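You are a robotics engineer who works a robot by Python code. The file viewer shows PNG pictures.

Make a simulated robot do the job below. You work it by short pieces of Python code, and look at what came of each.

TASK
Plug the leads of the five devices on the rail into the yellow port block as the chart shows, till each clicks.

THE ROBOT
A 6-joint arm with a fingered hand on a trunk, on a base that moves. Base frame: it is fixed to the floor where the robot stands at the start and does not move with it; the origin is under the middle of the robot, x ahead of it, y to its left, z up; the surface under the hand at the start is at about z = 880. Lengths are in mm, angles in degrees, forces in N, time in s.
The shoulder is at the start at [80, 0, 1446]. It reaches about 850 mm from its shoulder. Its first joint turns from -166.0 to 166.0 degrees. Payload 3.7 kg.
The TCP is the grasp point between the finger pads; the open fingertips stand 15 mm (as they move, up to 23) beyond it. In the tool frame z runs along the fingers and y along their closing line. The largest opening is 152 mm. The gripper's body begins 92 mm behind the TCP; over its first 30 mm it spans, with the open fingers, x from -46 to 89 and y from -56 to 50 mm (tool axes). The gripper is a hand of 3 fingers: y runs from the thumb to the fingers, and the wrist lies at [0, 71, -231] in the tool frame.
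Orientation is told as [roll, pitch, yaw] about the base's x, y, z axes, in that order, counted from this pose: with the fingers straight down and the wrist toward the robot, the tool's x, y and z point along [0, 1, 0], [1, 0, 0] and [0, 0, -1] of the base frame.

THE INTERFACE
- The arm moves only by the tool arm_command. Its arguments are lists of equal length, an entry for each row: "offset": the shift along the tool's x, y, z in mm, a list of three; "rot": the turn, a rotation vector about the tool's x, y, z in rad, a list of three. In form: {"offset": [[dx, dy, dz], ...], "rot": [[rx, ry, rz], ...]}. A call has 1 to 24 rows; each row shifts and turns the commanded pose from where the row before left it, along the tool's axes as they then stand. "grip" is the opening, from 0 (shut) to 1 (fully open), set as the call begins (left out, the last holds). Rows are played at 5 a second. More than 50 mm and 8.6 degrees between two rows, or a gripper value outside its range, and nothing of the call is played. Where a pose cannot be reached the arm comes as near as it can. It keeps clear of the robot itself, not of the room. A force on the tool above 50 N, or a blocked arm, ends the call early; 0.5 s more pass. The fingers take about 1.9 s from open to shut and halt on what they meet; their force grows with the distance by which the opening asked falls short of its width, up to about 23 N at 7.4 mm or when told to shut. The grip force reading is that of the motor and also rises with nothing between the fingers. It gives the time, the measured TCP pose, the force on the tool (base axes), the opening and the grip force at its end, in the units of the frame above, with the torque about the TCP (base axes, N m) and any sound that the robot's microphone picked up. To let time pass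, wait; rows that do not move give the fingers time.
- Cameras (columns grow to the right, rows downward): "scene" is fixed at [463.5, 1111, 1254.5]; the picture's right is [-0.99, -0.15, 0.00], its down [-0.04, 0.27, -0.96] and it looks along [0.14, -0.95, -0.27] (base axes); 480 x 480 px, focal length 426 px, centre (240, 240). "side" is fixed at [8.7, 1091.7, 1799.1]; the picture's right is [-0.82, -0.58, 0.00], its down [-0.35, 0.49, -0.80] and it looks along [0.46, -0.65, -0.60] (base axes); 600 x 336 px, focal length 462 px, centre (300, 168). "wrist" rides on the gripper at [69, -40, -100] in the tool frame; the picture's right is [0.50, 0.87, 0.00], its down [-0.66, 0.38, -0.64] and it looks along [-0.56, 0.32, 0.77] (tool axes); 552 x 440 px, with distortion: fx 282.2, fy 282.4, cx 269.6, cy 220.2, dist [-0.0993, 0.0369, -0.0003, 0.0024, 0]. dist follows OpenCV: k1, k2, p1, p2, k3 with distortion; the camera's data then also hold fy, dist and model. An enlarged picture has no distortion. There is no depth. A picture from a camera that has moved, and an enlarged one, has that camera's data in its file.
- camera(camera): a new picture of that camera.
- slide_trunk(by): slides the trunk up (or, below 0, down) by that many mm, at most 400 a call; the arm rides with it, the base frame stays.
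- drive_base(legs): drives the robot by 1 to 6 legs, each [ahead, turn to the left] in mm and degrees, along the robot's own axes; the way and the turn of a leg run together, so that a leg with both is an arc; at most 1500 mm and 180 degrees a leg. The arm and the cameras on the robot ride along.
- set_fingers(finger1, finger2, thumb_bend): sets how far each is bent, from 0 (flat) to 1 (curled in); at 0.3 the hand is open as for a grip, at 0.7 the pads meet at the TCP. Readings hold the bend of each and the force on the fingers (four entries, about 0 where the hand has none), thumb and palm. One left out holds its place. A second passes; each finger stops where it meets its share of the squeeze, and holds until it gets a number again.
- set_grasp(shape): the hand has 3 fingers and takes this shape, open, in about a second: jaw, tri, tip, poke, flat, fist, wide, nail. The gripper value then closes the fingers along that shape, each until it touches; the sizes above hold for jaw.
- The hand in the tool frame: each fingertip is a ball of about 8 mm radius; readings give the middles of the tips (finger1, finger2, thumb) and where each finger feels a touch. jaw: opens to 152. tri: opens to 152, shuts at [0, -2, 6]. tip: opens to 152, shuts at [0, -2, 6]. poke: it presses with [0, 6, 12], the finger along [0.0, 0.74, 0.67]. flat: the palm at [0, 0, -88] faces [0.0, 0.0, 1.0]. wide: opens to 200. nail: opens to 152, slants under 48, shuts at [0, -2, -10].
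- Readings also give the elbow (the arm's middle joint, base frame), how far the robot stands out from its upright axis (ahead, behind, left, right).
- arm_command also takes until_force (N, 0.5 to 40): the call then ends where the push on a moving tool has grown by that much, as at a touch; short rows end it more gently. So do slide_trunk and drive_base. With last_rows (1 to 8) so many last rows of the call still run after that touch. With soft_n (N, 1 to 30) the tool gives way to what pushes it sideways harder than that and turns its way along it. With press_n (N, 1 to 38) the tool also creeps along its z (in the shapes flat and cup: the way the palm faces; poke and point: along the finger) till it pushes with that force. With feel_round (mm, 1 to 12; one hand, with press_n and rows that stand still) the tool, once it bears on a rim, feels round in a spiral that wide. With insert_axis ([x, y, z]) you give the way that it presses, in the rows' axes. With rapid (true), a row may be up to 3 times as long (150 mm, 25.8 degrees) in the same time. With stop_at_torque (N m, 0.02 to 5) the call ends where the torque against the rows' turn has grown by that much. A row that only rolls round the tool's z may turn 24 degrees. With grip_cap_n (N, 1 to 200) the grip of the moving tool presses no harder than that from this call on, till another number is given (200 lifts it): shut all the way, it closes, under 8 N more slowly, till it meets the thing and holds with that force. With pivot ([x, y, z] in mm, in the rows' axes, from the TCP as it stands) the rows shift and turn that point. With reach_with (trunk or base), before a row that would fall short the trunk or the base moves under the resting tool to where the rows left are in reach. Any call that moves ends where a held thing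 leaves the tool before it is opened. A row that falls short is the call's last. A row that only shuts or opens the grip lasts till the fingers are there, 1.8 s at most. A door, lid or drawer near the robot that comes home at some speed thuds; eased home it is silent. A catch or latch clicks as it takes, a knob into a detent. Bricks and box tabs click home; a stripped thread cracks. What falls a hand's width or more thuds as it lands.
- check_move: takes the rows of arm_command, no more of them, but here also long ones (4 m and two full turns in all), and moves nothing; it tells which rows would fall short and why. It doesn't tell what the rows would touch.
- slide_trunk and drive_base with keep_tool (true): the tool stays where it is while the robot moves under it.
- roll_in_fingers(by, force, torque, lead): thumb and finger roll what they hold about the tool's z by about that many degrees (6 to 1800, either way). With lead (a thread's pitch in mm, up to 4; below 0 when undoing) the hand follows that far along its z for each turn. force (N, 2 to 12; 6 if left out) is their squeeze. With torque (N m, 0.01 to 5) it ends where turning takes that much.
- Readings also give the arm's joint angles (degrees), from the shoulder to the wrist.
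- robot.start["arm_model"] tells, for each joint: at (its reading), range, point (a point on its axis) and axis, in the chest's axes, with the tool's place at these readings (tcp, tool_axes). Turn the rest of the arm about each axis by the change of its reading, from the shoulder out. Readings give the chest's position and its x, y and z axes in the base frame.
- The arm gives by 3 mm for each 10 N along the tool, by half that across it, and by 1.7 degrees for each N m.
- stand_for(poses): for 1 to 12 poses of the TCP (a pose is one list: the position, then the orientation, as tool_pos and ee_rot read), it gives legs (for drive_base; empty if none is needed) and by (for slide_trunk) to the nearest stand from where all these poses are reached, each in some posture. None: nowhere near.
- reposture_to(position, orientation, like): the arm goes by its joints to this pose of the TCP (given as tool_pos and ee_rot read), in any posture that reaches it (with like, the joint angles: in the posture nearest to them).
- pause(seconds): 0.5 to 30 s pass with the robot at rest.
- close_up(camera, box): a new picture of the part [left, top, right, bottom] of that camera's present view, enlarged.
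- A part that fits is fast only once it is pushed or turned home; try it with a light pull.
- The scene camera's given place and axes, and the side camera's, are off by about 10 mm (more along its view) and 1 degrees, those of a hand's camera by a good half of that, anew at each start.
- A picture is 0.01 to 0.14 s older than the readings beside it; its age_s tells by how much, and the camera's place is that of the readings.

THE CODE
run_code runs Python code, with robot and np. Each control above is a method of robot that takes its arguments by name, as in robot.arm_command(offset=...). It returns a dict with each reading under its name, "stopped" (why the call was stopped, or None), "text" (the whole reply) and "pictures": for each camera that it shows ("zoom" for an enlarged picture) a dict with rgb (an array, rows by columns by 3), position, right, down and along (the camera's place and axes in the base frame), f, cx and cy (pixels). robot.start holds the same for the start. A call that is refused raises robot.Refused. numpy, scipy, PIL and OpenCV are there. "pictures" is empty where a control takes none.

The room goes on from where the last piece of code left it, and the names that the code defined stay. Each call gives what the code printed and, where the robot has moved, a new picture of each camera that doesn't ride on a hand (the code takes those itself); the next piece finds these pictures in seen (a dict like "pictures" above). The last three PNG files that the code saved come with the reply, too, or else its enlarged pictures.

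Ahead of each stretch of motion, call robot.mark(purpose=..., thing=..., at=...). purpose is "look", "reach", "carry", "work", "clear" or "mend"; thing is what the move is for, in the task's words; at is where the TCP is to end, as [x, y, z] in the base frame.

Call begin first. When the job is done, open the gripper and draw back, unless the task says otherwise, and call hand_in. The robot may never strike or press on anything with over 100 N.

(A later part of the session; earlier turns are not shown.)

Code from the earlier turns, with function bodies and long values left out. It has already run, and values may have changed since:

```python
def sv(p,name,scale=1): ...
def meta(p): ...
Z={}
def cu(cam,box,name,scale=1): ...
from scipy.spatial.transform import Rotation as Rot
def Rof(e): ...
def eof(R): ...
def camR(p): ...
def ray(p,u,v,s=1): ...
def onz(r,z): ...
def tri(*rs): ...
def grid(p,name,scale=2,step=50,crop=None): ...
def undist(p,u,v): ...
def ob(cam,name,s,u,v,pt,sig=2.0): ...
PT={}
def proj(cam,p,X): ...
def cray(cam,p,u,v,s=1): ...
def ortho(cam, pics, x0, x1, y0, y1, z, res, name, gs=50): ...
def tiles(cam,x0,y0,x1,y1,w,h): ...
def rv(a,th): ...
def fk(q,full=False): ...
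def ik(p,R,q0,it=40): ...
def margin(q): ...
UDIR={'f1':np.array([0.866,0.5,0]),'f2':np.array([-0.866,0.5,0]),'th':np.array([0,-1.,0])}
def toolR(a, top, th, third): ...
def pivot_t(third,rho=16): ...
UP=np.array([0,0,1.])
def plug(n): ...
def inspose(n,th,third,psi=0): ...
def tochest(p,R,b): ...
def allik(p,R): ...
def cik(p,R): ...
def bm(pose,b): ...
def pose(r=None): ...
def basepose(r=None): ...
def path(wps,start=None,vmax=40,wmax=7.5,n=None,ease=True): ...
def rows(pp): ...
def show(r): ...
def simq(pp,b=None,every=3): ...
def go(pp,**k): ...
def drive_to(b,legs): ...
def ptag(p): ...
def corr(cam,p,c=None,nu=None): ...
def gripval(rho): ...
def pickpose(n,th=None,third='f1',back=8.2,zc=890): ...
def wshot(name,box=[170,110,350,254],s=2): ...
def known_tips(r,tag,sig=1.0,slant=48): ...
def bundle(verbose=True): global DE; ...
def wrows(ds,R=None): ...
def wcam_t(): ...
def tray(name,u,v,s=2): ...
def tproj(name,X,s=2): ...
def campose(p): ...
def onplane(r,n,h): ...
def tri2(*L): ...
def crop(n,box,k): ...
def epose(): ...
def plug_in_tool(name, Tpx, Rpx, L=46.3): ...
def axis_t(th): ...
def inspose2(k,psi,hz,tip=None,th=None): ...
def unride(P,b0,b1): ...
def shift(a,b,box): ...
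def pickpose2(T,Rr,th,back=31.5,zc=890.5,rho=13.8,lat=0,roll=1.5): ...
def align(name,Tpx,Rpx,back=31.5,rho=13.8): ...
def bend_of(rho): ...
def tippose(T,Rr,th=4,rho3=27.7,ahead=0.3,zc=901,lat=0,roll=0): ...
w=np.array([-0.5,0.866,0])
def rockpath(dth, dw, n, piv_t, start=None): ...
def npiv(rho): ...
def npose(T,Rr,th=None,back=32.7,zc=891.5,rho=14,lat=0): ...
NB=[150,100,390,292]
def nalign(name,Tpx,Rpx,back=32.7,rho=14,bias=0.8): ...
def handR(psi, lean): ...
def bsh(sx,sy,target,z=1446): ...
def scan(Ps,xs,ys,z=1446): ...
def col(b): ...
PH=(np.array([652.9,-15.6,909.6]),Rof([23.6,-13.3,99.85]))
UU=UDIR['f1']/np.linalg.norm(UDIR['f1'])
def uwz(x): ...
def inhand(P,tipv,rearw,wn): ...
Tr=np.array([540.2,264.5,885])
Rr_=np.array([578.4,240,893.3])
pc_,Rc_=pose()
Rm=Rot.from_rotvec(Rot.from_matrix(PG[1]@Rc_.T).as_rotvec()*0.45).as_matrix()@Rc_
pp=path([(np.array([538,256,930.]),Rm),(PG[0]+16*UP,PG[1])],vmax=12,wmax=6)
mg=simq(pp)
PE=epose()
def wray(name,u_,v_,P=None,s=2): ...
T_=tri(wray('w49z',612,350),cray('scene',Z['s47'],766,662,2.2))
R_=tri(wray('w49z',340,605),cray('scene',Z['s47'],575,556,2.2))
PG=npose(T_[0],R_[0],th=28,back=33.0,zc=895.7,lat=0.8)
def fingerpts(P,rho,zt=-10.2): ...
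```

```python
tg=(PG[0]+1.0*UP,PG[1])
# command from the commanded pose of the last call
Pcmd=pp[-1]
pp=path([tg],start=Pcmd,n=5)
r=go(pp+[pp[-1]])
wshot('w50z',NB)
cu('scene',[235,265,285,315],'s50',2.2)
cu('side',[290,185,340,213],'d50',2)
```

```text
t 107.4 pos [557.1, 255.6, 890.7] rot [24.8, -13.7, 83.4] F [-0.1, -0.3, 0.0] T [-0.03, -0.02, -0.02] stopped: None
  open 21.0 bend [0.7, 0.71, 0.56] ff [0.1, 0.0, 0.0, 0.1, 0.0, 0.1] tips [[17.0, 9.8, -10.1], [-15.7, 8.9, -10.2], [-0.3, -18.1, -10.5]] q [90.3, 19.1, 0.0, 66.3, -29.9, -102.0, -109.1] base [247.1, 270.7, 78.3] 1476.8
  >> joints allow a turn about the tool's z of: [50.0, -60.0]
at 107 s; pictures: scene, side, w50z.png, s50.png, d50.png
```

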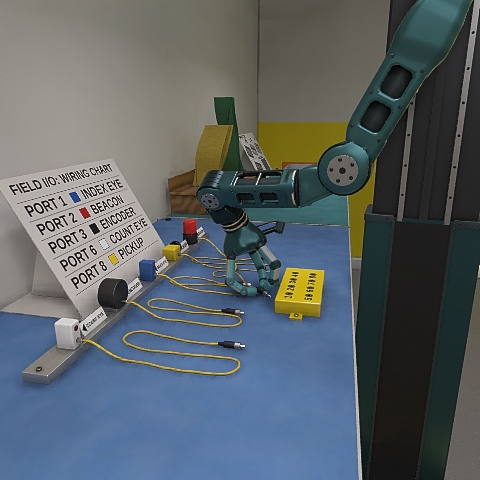

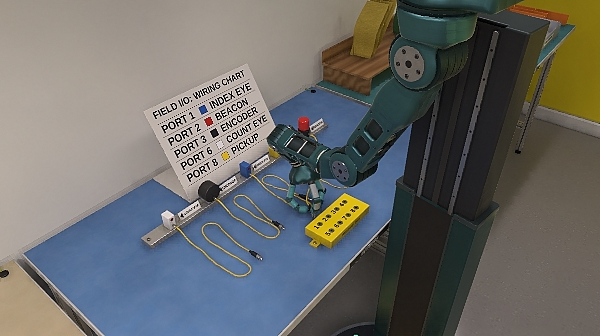

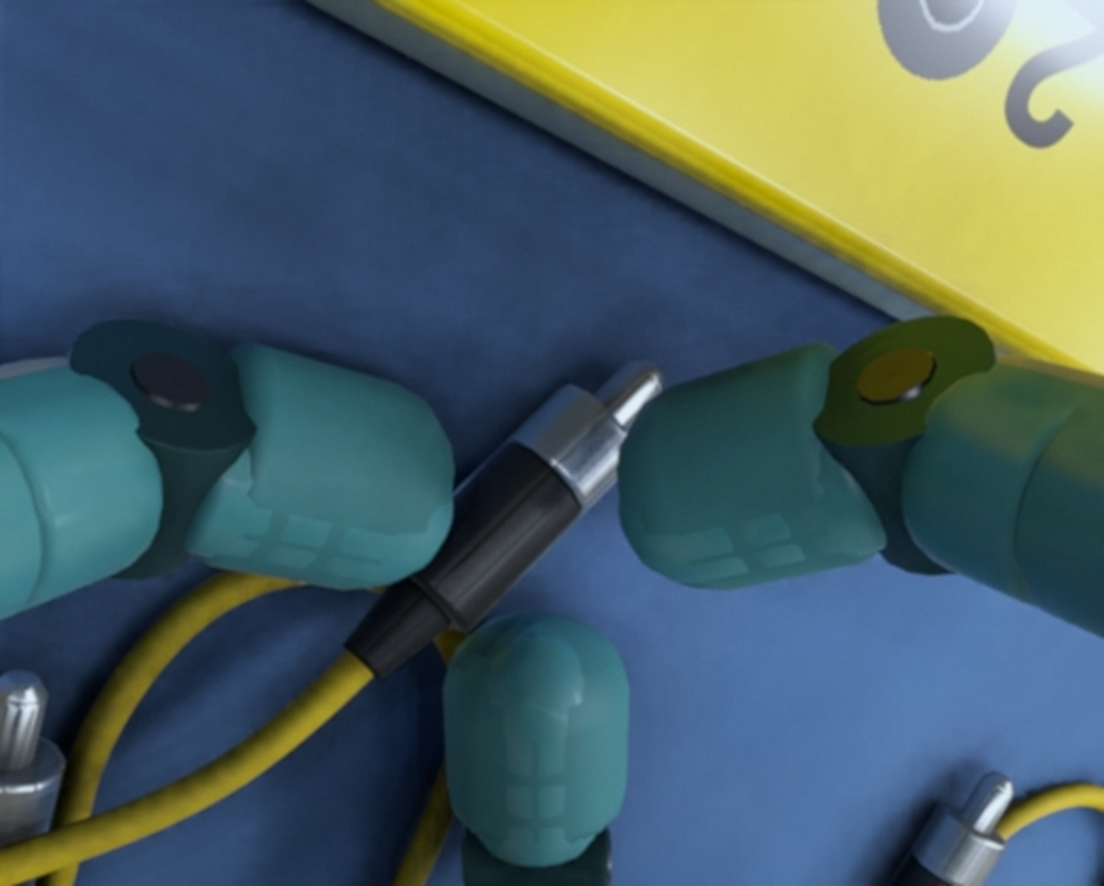

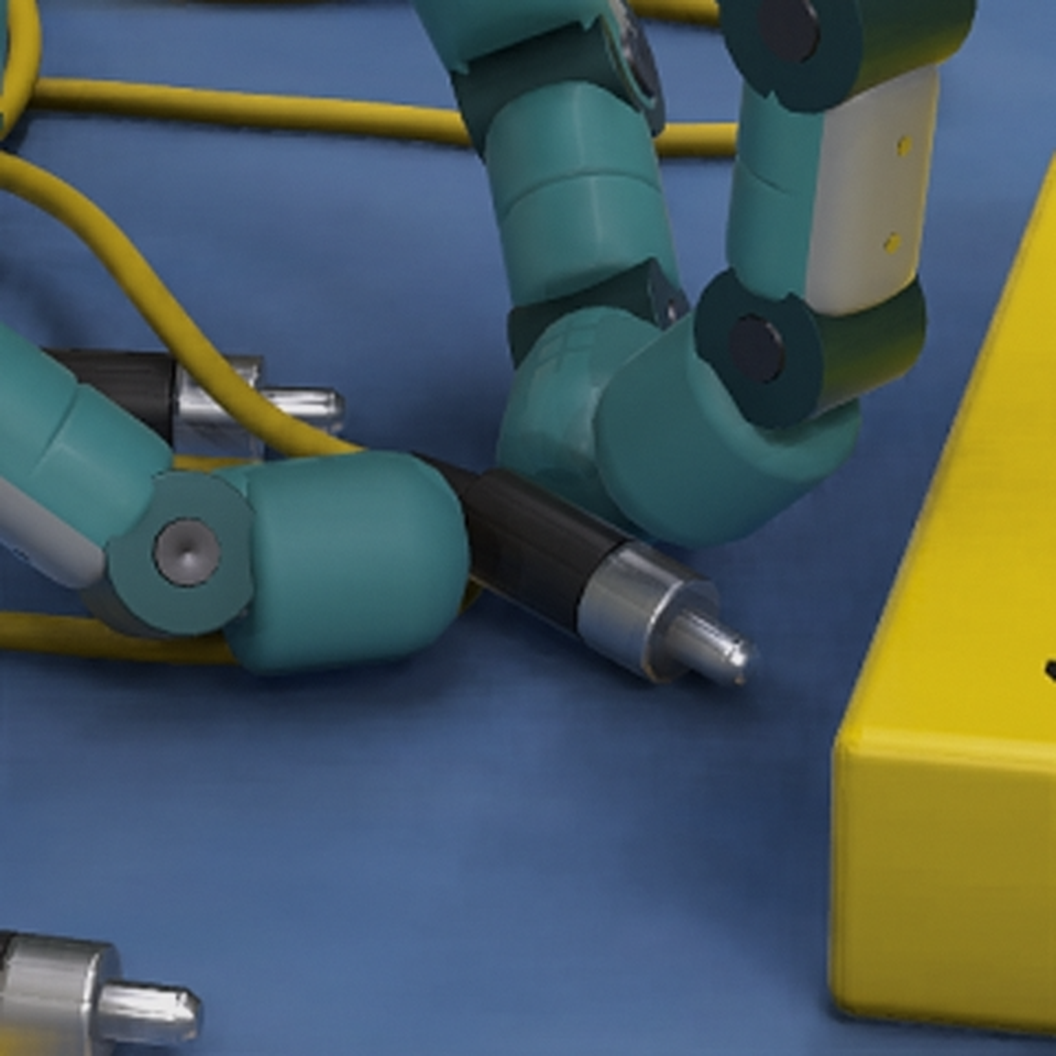

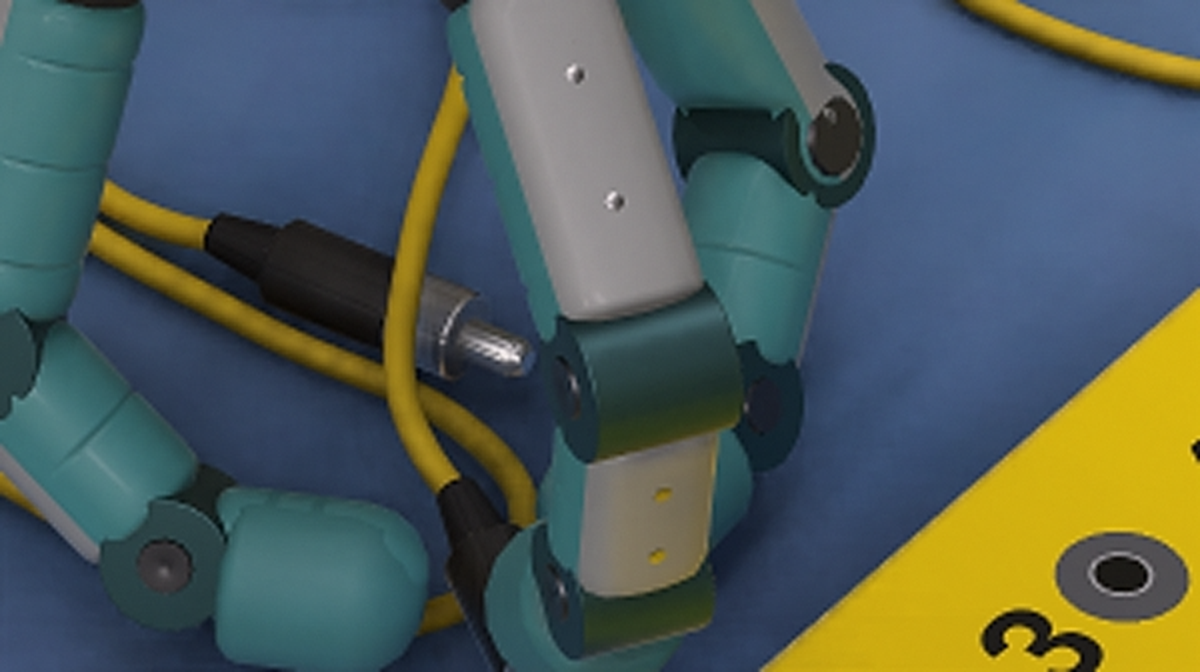

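```python
ar=(R_[0]-T_[0]); ar[2]=0; ar/=np.linalg.norm(ar)
r=show(robot.arm_command(**wrows([ar*1.2-0.8*UP]+[[0,0,0]]*5),grip=0,grip_cap_n=10))
wshot('w51z',NB)
ff=r['finger forces']
if r['stopped'] is None and ff[1]>5 and ff[4]>5:
    robot.mark(purpose='carry',thing="beacon's plug",at=[558,254,922])
    r=show(robot.arm_command(**wrows([[0,0,1.5],[0,0,3],[0,0,5],[0,0,7],[0,0,7],[0,0,5],[0,0,2.5]])))
wshot('w52z',NB)
cu('scene',[235,250,285,300],'s52',2.2)
cu('side',[290,180,340,208],'d52',2)
```

```text
t 109.1 pos [559.5, 255.5, 890.9] rot [24.8, -13.7, 83.3] F [0.3, -0.6, 1.2] T [0.0, 0.0, 0.02] stopped: None
  open 8.1 bend [0.77, 0.72, 0.59] ff [0.0, 5.1, 0.0, 0.0, 5.2, 0.0] tips [[4.1, 1.9, -12.6], [-13.3, 7.9, -9.2], [0.1, -13.4, -9.1]] q [90.4, 19.4, 0.0, 65.6, -29.9, -101.7, -108.9] base [247.1, 270.7, 78.3] 1476.8
  >> mean force: [-0.38, -0.04, 0.85]
  >> touch: [-, [-10.5, 0.5, -2.1], [-5.1, -8.8, -1.9]]
  >> joints allow a turn about the tool's z of: [50.0, -60.0]
t 111.0 pos [558.8, 255.2, 920.5] rot [24.9, -13.7, 83.4] F [-0.2, -0.5, 0.2] T [0.04, 0.03, 0.0] stopped: None
  open 7.5 bend [0.77, 0.72, 0.59] ff [0.0, 4.9, 0.0, 0.0, 5.0, 0.0] tips [[3.7, 1.9, -12.3], [-13.3, 7.9, -9.2], [0.1, -13.4, -9.1]] q [90.3, 18.4, 0.0, 73.9, -30.9, -108.0, -112.7] base [247.1, 270.7, 78.3] 1476.8
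  >> touch: [-, [-10.4, 0.8, -1.7], [-4.3, -8.5, -1.8]]
  >> joints allow a turn about the tool's z of: [10.0, -60.0]
at 111 s; pictures: scene, side, w52z.png, s52.png, d52.png
```

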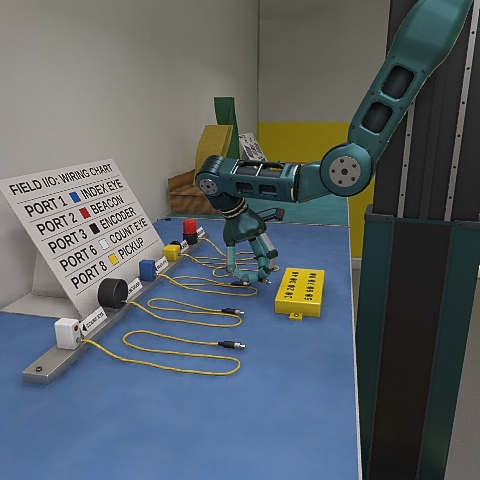

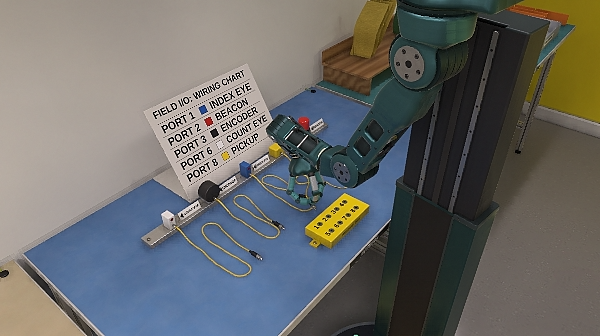

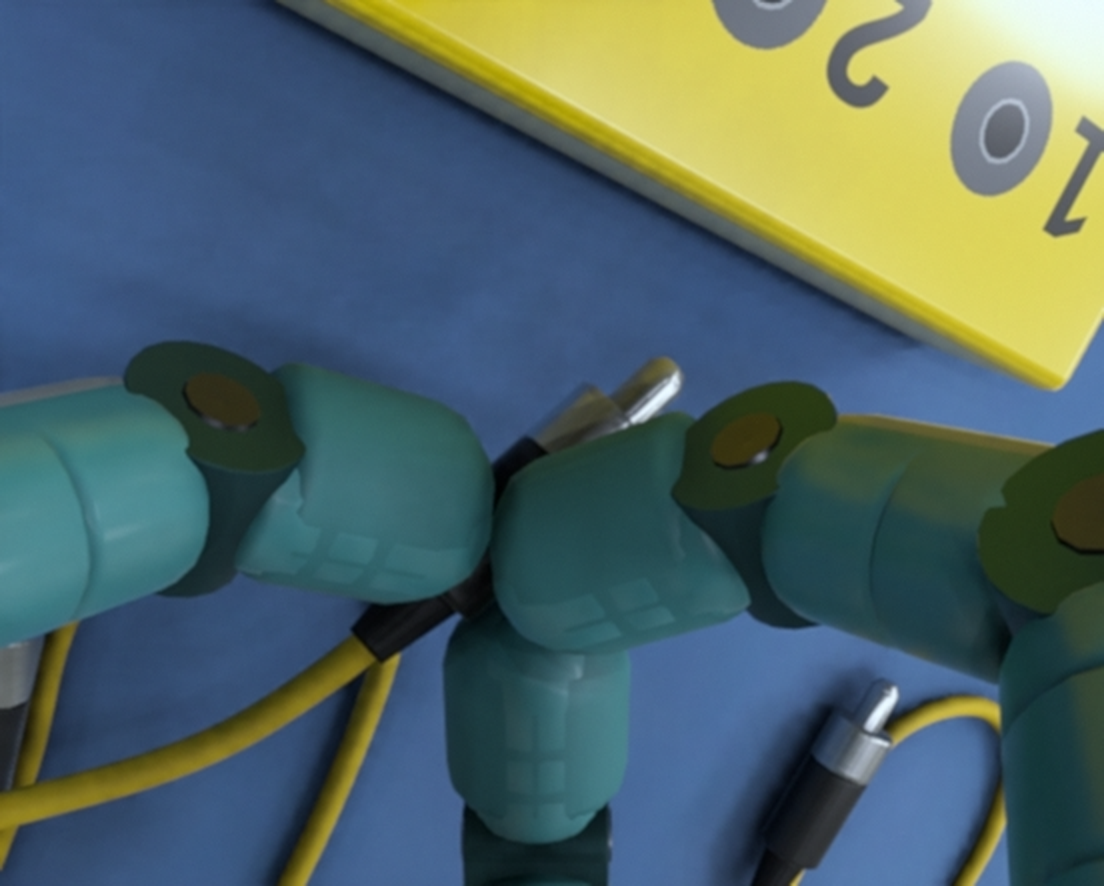

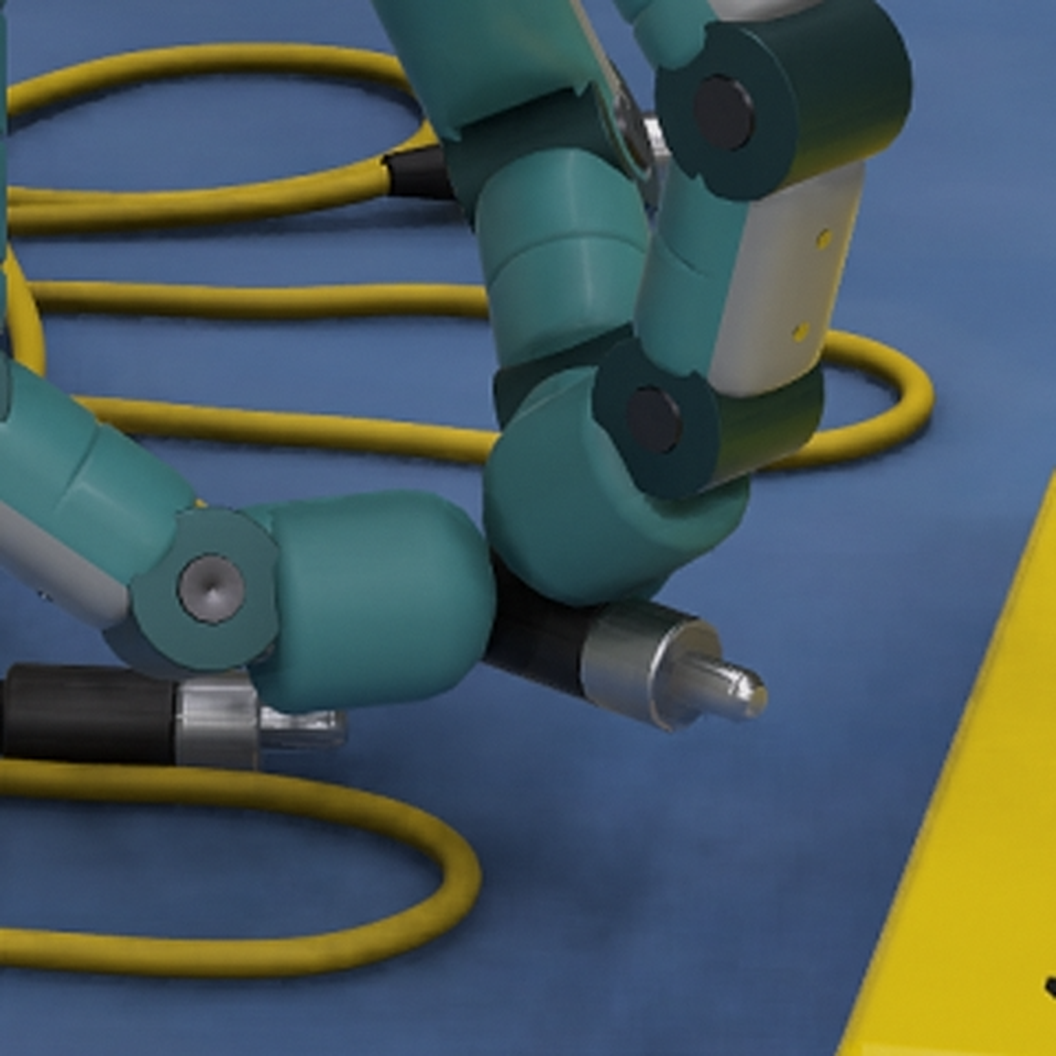

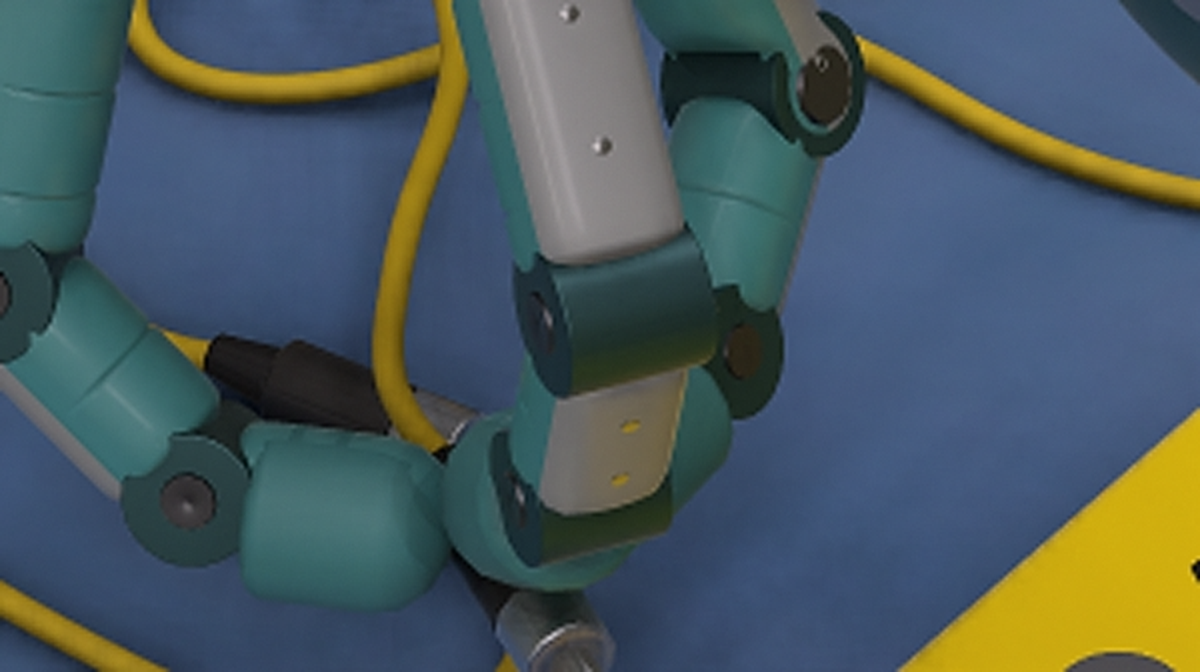

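```python
PE=epose()
cu('side',[300,190,340,212],'d52b',2)
cu('scene',[245,262,280,297],'s52b',2.2)
print(PE[0])
T1=tri(wray('w52z',672,367),cray('scene',Z['s52'],757,697,2.2)); print(T1)
R1=tri(wray('w52z',366,647),cray('side',Z['d52'],440,452,2)); print(R1)
def rep(T_,R_,P):
    Tt_=P[1].T@(T_-P[0]); Rt_=P[1].T@(R_-P[0]); a_=Tt_-Rt_; L_=np.linalg.norm(a_); a_/=L_; B=-6.8*UU-8.5*UP
    print('tip',uwz(Tt_).round(1),'rear',uwz(Rt_).round(1),'len %.1f'%L_,'theta %.0f'%np.degrees(np.arctan2(a_[2],a_@UU)),'side %.0f'%np.degrees(np.arcsin(a_@w)),'tip past ball line %.1f'%((Tt_-B)@a_),'ball above axis %.1f'%((B-Tt_)@np.cross(w,a_)))
    return Tt_,a_
rep(T1[0],R1[0],PE)
# the earlier good grasp by the same method
rep(tri(wray('w35z',686,395,PH),cray('scene',Z['s35b'],824,528,2.2))[0],tri(wray('w35z',358,668,PH),cray('side',Z['d35b'],700,352,2))[0],PH)
rep(tri(wray('w38z',632,373,PH),cray('scene',Z['s38b'],815,632,2.2))[0],tri(wray('w38z',381,681,PH),cray('side',Z['d38b'],705,335,2))[0],PH)
```

```text
[558.67 256.25 920.77]
(array([539.21, 266.57, 916.61]), [np.float64(0.05306275977703815), np.float64(0.053062759777258474)])
(array([578.68, 242.18, 918.97]), [np.float64(0.5959444048478209), np.float64(0.5959444048478024)])
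tip [17.4 -2.2 14. ] rear [-22.4  -0.6 -10. ] len 46.5 theta 31 side -2 tip past ball line 32.4 ball above axis 6.8
tip [19.  -2.9  6.9] rear [-22.1  -1.8 -13.7] len 46.0 theta 27 side -1 tip past ball line 30.1 ball above axis 2.2
tip [13.  -2.6 16.7] rear [-19.2  -1.3 -16.4] len 46.2 theta 46 side -2 tip past ball line 31.9 ball above axis 3.4
at 111 s; pictures: d52b.png, s52b.png
```

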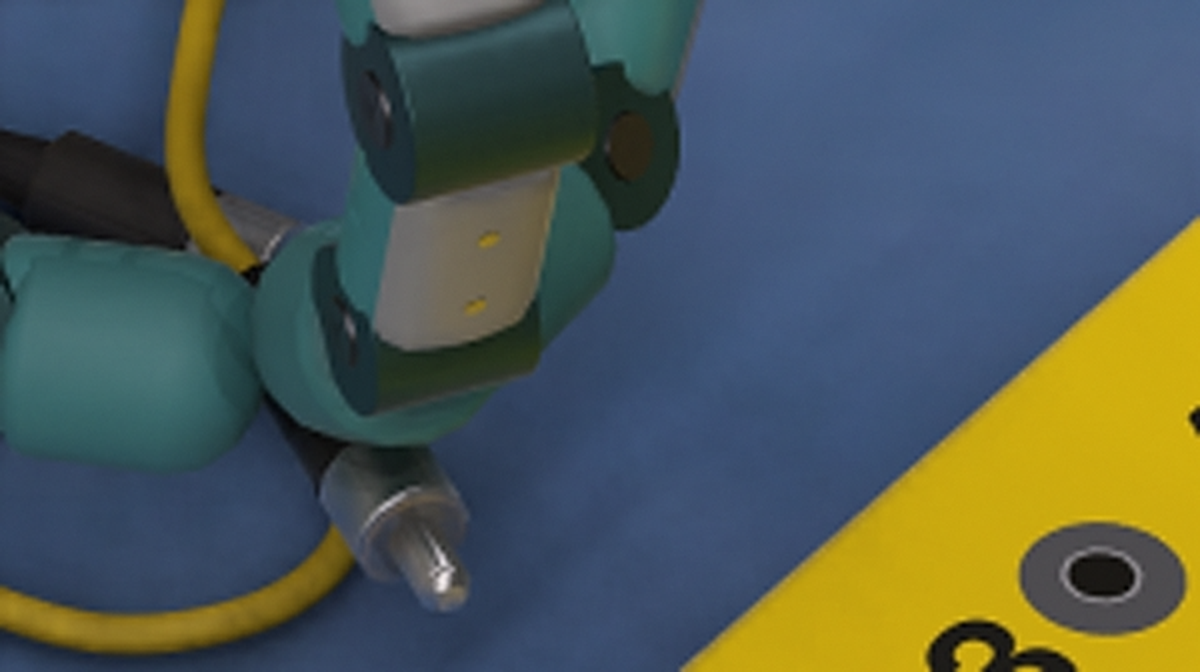

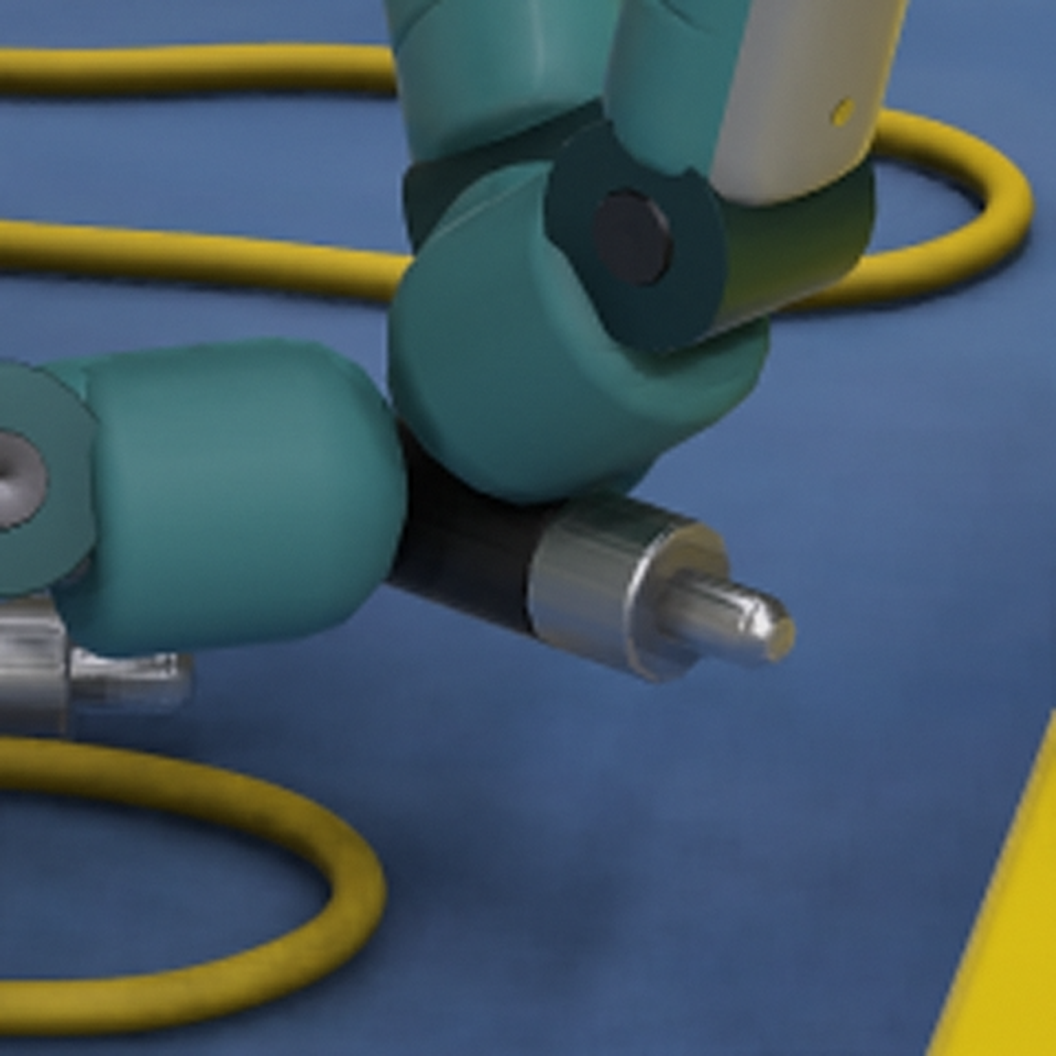

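```python
hd=np.radians(-18); a_=-np.array([np.cos(hd),np.sin(hd),0]); Rs=toolR(a_,UP,31,'f1')
Bt=-6.8*UU-8.8*UP
pS=np.array([508,243,910.45+5.7+3.8])-Rs@Bt
pc_,Rc_=pose()
Rm=Rot.from_rotvec(Rot.from_matrix(Rs@Rc_.T).as_rotvec()*0.3).as_matrix()@Rc_
pp=path([(pc_+np.array([-12,-2,9.]),Rm),(pS+np.array([3,0,13.]),Rs),(pS+7*UP,Rs)],vmax=10,wmax=5)
mg=simq(pp); print(len(pp),mg,pS,bm((pS,Rs),basepose()))
```

```text
0 [558.8 255.2 920.5] 7 [  90   19   74  -31 -108 -113]
    3 [544.38 252.8  929.5 ] 6 [  90   16   79  -33 -109 -120]
    6 [517.92 248.17 929.35] 8 [  90   11   85  -34 -107 -127]
    9 [499.44 246.2  926.6 ] 9 [  90    8   89  -34 -106 -131]
    10 [498.15 246.2  922.91] 9 [  90    8   88  -34 -106 -130]
11 6.054299250604146 [498.15 246.2  915.91] (np.float64(10.568991674403549), array([  90.09,    8.11,   86.87,  -33.93, -104.43, -129.22]))
at 111 s; pictures: none, as the robot has not moved
```

```python
pp=path([(pc_+np.array([-12,-2,9.]),Rm),(pS+np.array([3,0,13.]),Rs),(pS+6*UP,Rs)],start=PE,vmax=10,wmax=5)
robot.mark(purpose='mend',thing="beacon's plug",at=pS.round(0).tolist())
r=go(pp)
if r['stopped'] is None:
    r=show(robot.arm_command(**wrows([[0,0,-2],[0,0,-2],[0,0,-1.5],[0,0,-1.0],[0,0,0],[0,0,0]]),until_force=12))
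wshot('w53z',NB)
cu('scene',[260,255,310,305],'s53',2.2)
cu('side',[305,185,355,213],'d53',2)
```

```text
t 113.4 pos [497.8, 246.2, 921.2] rot [27.4, -14.9, 98.3] F [0.1, -0.4, -0.2] T [0.01, 0.01, 0.03] stopped: None
  open 7.5 bend [0.77, 0.72, 0.59] ff [0.0, 4.9, 0.0, 0.0, 4.9, 0.0] tips [[3.7, 1.9, -12.3], [-13.3, 7.9, -9.2], [0.1, -13.4, -9.1]] q [90.1, 7.9, 0.0, 88.1, -34.1, -105.3, -129.7] base [247.1, 270.7, 78.3] 1476.8
  >> touch: [-, [-10.6, 1.5, -2.1], [-5.4, -9.4, -1.8]]
  >> joints allow a turn about the tool's z of: [20.0, -40.0]
t 115.0 pos [497.9, 245.8, 916.4] rot [27.3, -14.8, 98.3] F [-0.2, 0.1, 4.9] T [0.0, -0.02, -0.01] stopped: None
  open 8.3 bend [0.79, 0.72, 0.59] ff [6.7, 8.6, 0.0, 0.0, 8.9, 0.1] tips [[2.5, 0.5, -15.5], [-12.9, 7.3, -10.2], [-0.1, -14.4, -9.1]] q [90.1, 8.0, 0.0, 86.9, -33.9, -104.3, -129.1] base [247.1, 270.7, 78.3] 1476.8
  >> mean force: [-0.26, 0.62, 5.19]
  >> touch: [[-3.8, -1.8, -8.6], [-9.8, 0.1, -2.9], [-5.6, -8.8, -1.4]]
  >> joints allow a turn about the tool's z of: [20.0, -40.0]
at 115 s; pictures: scene, side, w53z.png, s53.png, d53.png
```

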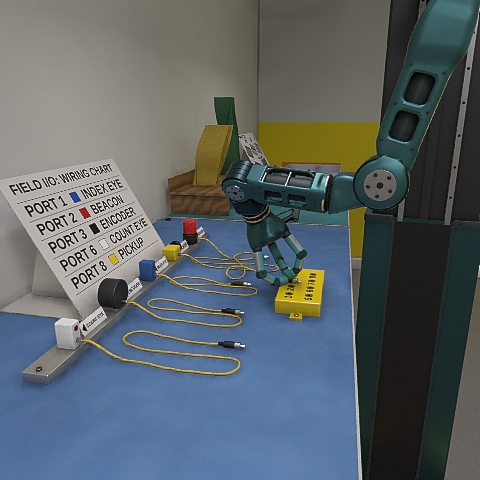

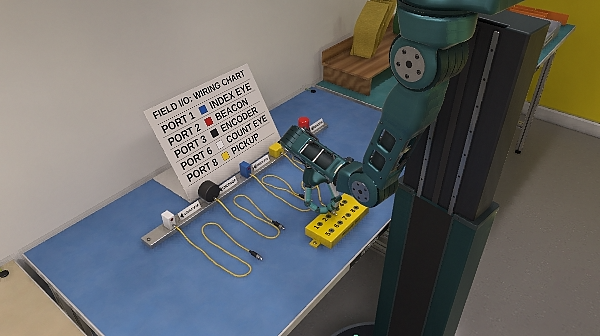

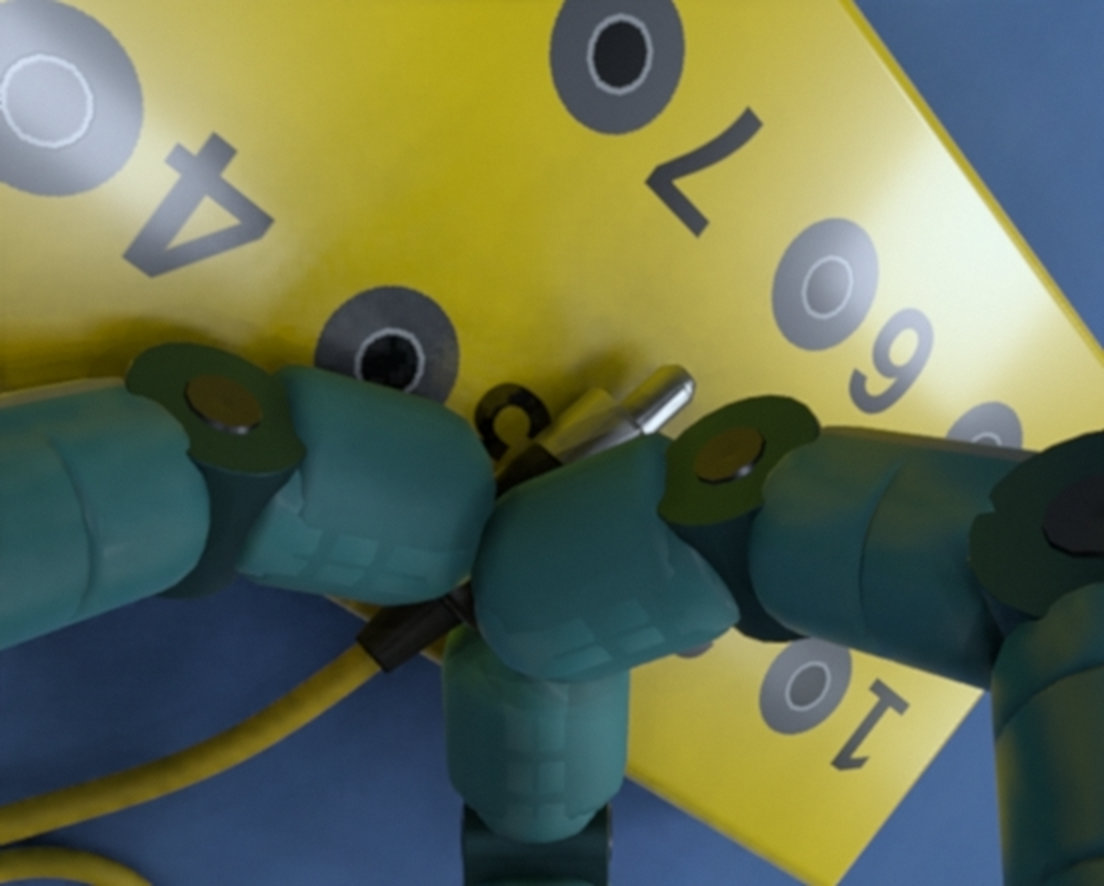

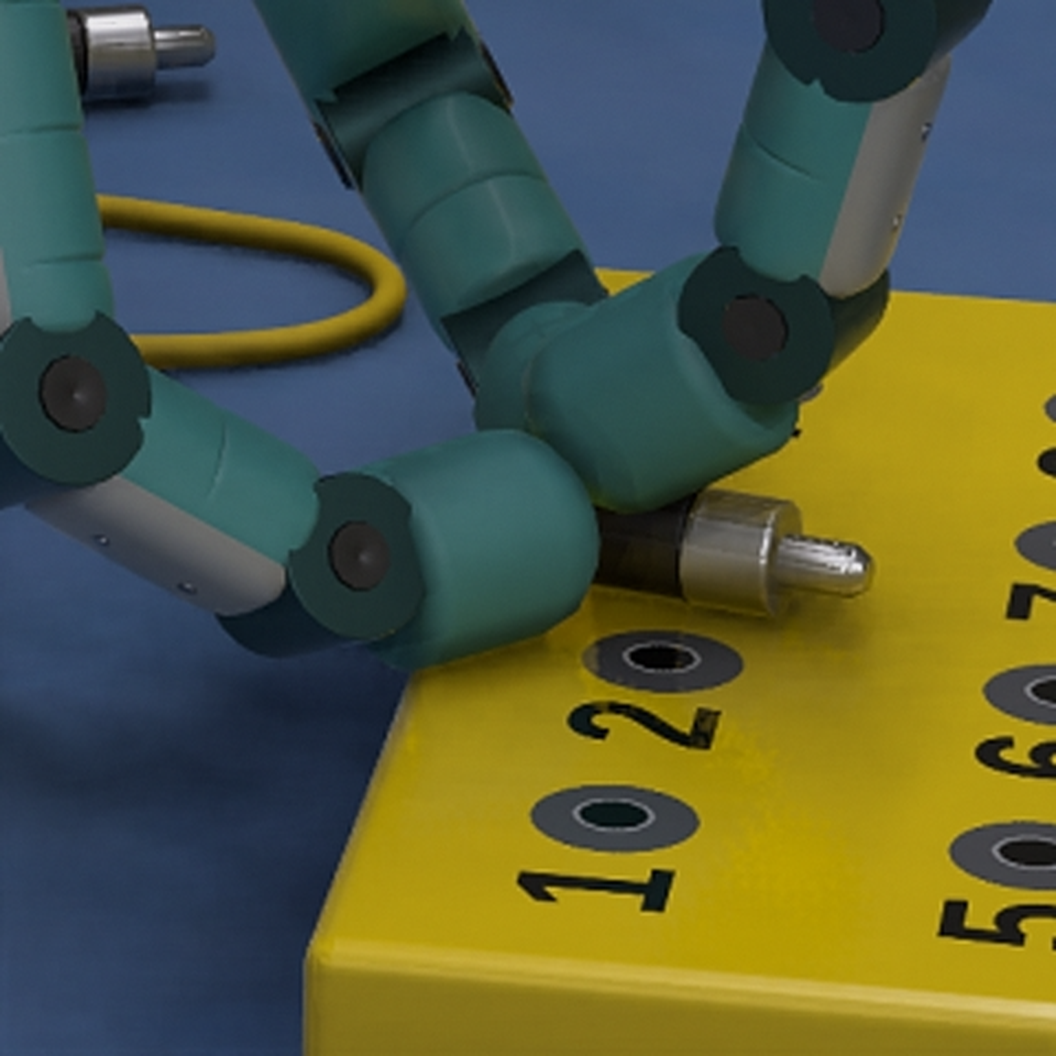

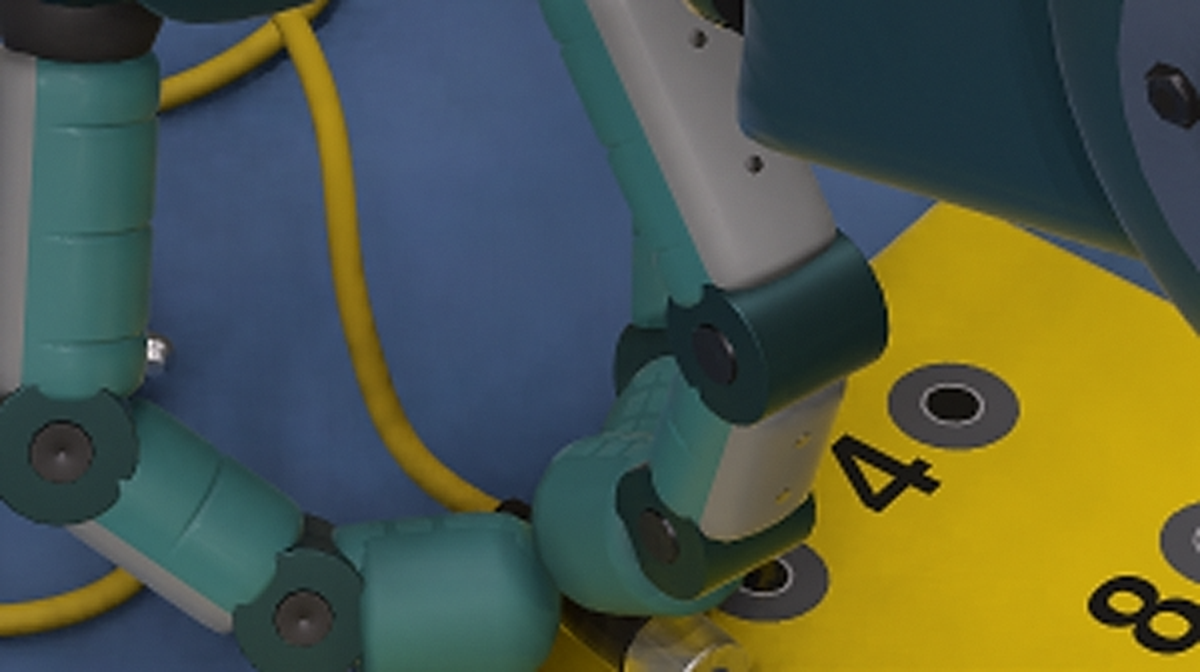

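```python
PE=epose(); print(PE[0])
for k,px in (('P3',(390,360)),('P7',(620,54)),('P6',(827,286)),('P4',(46,101)),('P1',(806,686))):
    X=onz(wray('w53z',*px,PE),910.45); print(k,(X-PT[k]).round(1))
T1=tri(wray('w53z',684,374,PE),cray('scene',Z['s53'],862,570,2.2)); print(T1)
R1=tri(wray('w53z',372,655,PE),cray('side',Z['d53'],503,514,2)); print(R1)
rep(T1[0],R1[0],PE)
rep(onz(wray('w53z',684,374,PE),916.2),onz(wray('w53z',372,655,PE),916.2),PE)
```

```text
[498.37 246.24 916.93]
P3 [-0.1  0.2 -0. ]
P7 [0.6 0.5 0. ]
P6 [ 0.4 -0.3  0. ]
P4 [ 0.5  1.  -0. ]
P1 [ 0.3 -0.8  0. ]
(array([476.89, 251.06, 916.39]), [np.float64(0.0916601529177179), np.float64(0.09166015291770252)])
(array([520.9 , 237.65, 916.3 ]), [np.float64(0.1932604294597501), np.float64(0.19326042945972427)])
tip [18.6 -2.1 11.7] rear [-21.   -1.2 -11.8] len 46.0 theta 31 side -1 tip past ball line 32.1 ball above axis 4.4
tip [18.6 -2.  11.9] rear [-20.9  -1.2 -11.6] len 46.0 theta 31 side -1 tip past ball line 32.3 ball above axis 4.6
at 115 s; pictures: none, as the robot has not moved
```

```python
robot.mark(purpose='carry',thing="beacon's plug",at=[498,246,945])
r=show(robot.arm_command(**wrows([[0,0,-1.6],[0,0,0],[0,0,0],[0,0,3],[0,0,6],[0,0,8],[0,0,8],[0,0,4]])))
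wshot('w54z',NB)
cu('scene',[260,240,310,290],'s54',2.2)
cu('side',[305,178,355,206],'d54',2)
```

```text
t 117.0 pos [499.1, 246.5, 943.0] rot [27.3, -14.8, 98.3] F [0.3, -0.5, 0.9] T [0.01, 0.01, 0.0] stopped: None
  open 7.5 bend [0.76, 0.72, 0.59] ff [2.1, 8.1, 0.1, 0.1, 8.5, 0.0] tips [[5.4, 3.0, -10.5], [-12.9, 7.3, -10.2], [-0.1, -14.4, -9.1]] q [90.1, 8.0, 0.0, 92.5, -34.8, -108.9, -132.4] base [247.1, 270.7, 78.3] 1476.8
  >> touch: [[0.2, 0.3, -2.9], [-11.0, 0.4, -2.7], [-4.7, -9.4, -2.5]]
  >> joints allow a turn about the tool's z of: [10.0, -40.0]
at 117 s; pictures: scene, side, w54z.png, s54.png, d54.png
```

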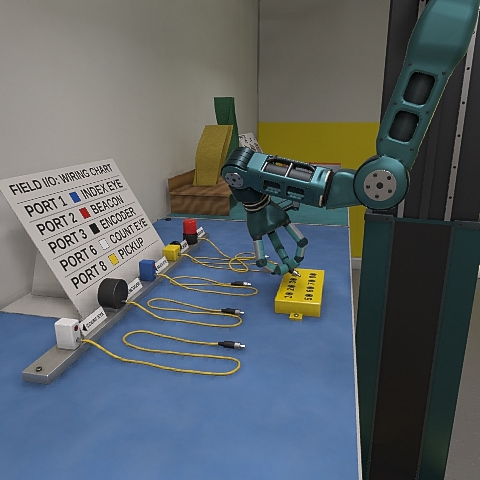

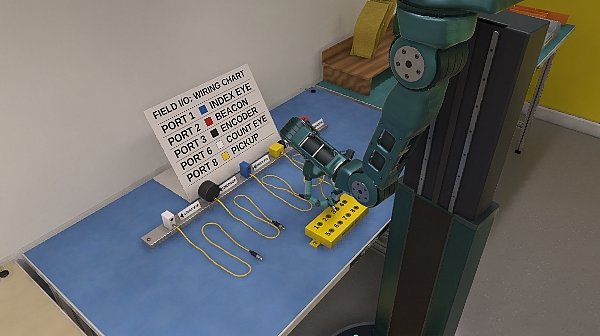

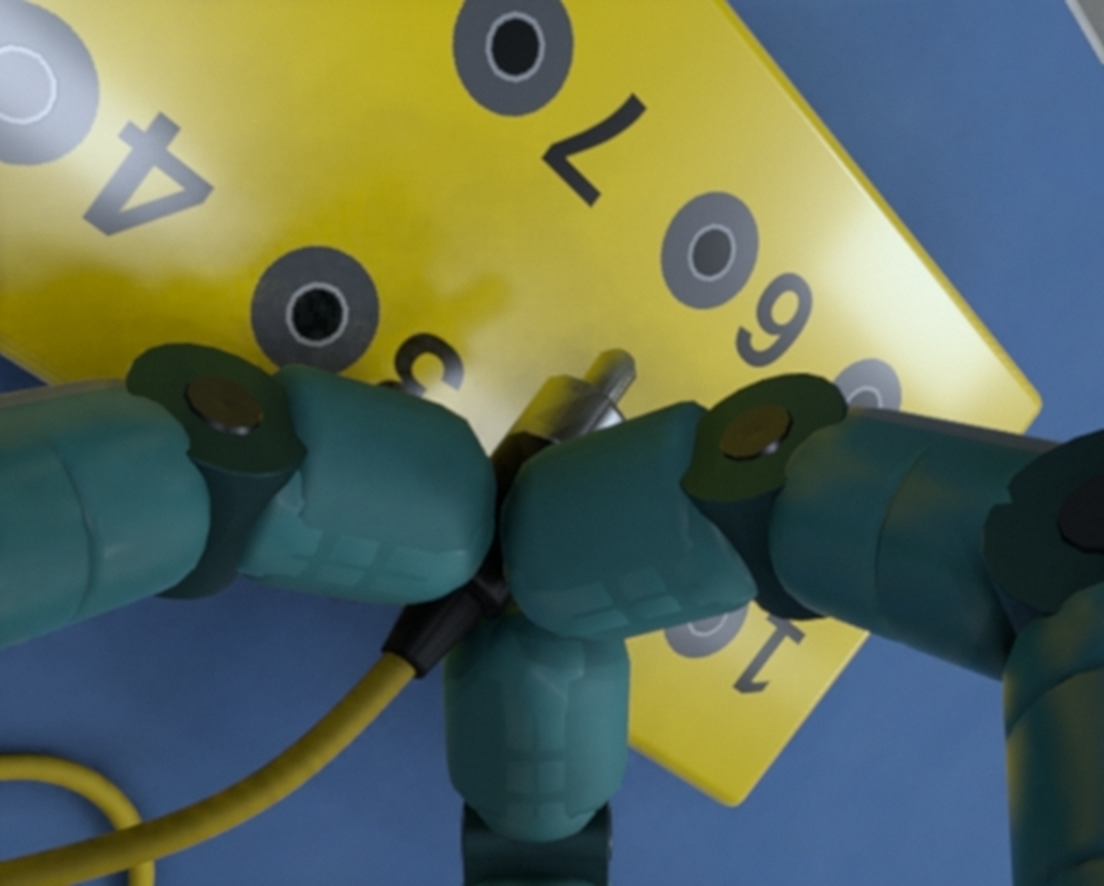

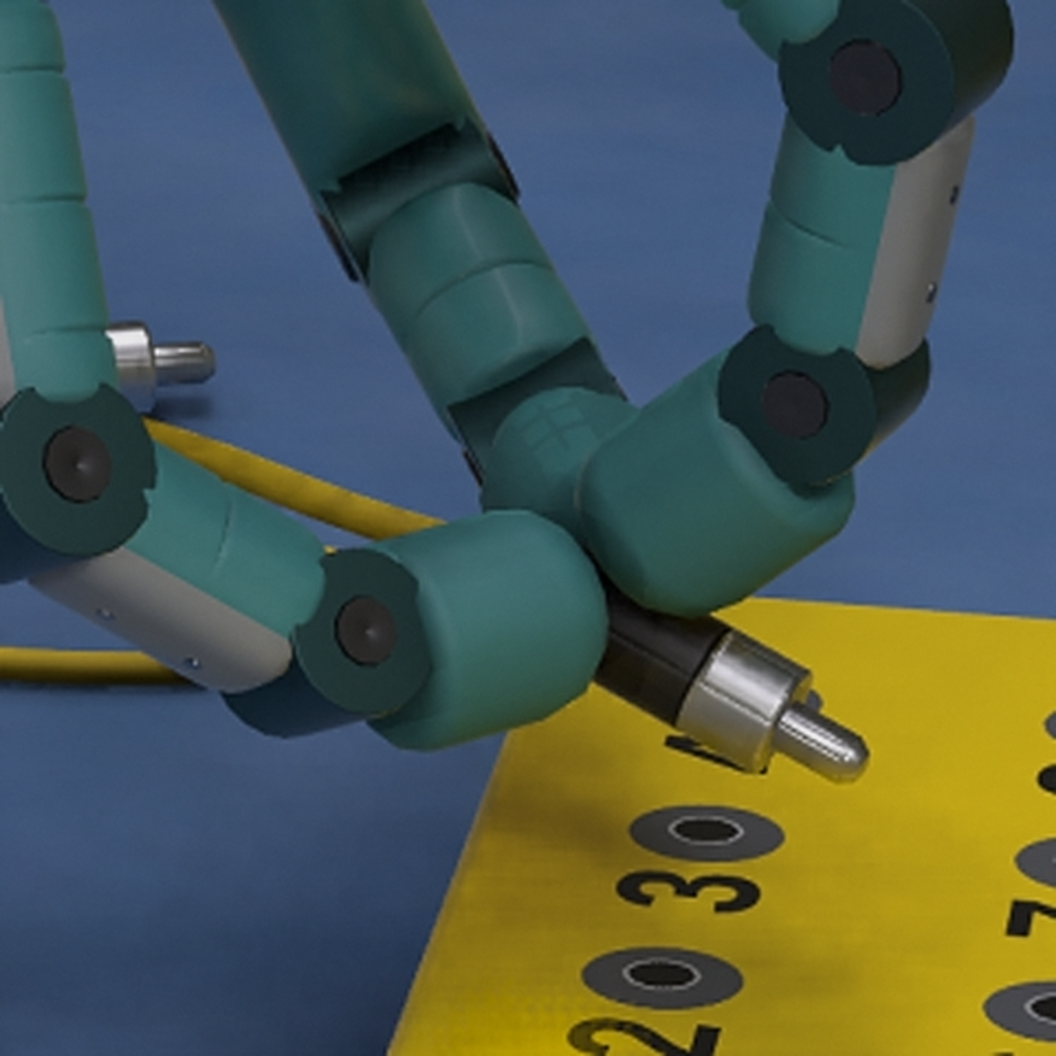

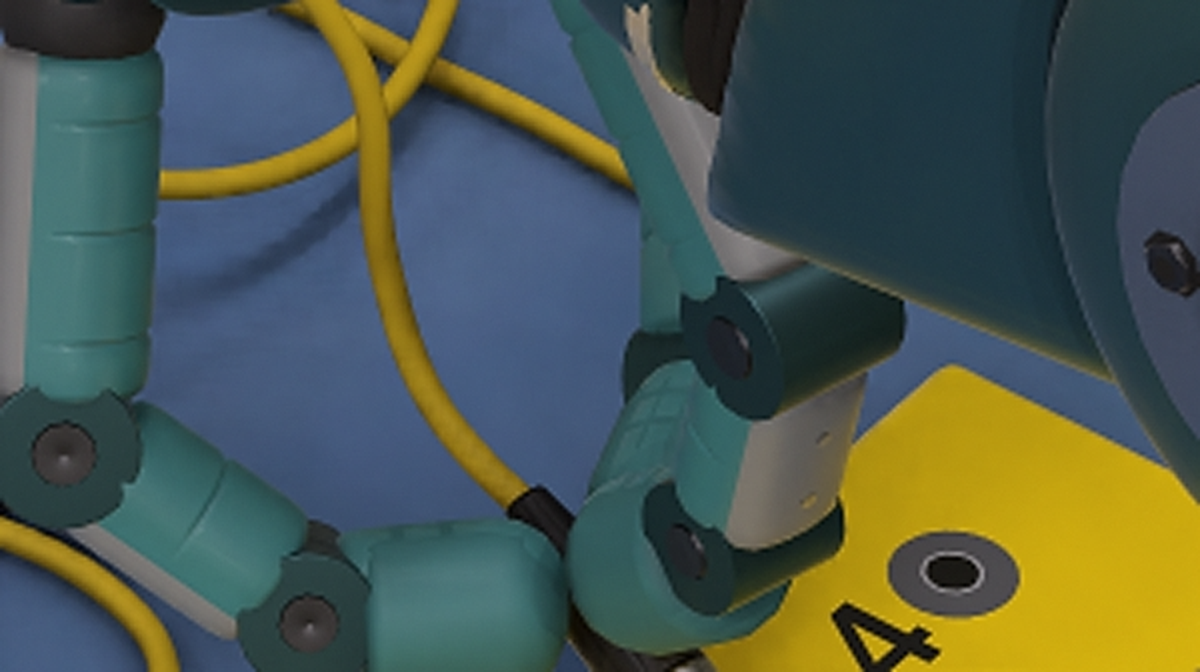

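```python
PE=epose(); print(PE[0])
for k,px in (('P3',(317,314)),('P7',(515,46)),('P6',(712,254)),('P4',(18,85))):
    X=onz(wray('w54z',*px,PE),910.45); print(k,(X-PT[k]).round(1))
T1=tri(wray('w54z',620,358,PE),cray('scene',Z['s54'],858,768,2.2)); print(T1)
R1=tri(wray('w54z',401,663,PE),cray('side',Z['d54'],522,499,2)); print(R1)
Tt,At=rep(T1[0],R1[0],PE)
cu('side',[315,192,345,209],'d54b',2)
def clearance(Tt,At,f1=(6.2,-10.5),tilt=0):
    th=np.arctan2(At[2],At@UU)+np.radians(tilt); a=np.array([np.cos(th),np.sin(th)]); dz=np.array(f1)-np.array([6.4,-6.2])
    t=np.array([Tt@UU,Tt[2]])@a
    return [round(t-((np.array(c)+dz*k)@a+r_),1) for c,r_,k in (((28.6,-13.3),8.5,0.5),((25.7,-1),0,0.7),((51.5,-41.4),9,0.2),((9.6,3.5),0,1))]
print(clearance(Tt,At),clearance(Tt,At,tilt=5))
```

```text
[498.25 246.48 943.07]
P3 [ 0.2  1.  -0. ]
P7 [0.1 1.1 0. ]
P6 [0.2 1.  0. ]
P4 [ 0.3  1.4 -0. ]
(array([477.92, 251.62, 929.29]), [np.float64(0.11247800626884424), np.float64(0.11247800626885143)])
(array([519.01, 238.68, 946.83]), [np.float64(0.08924960958654235), np.float64(0.0892496095864874)])
tip [10.9 -1.4 22.6] rear [-17.1  -1.  -14.6] len 46.5 theta 53 side -1 tip past ball line 35.5 ball above axis 4.6
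[np.float64(11.3), np.float64(12.4), np.float64(18.4), np.float64(19.6)] [np.float64(14.4), np.float64(14.8), np.float64(24.5), np.float64(20.6)]
at 117 s; pictures: d54b.png
```

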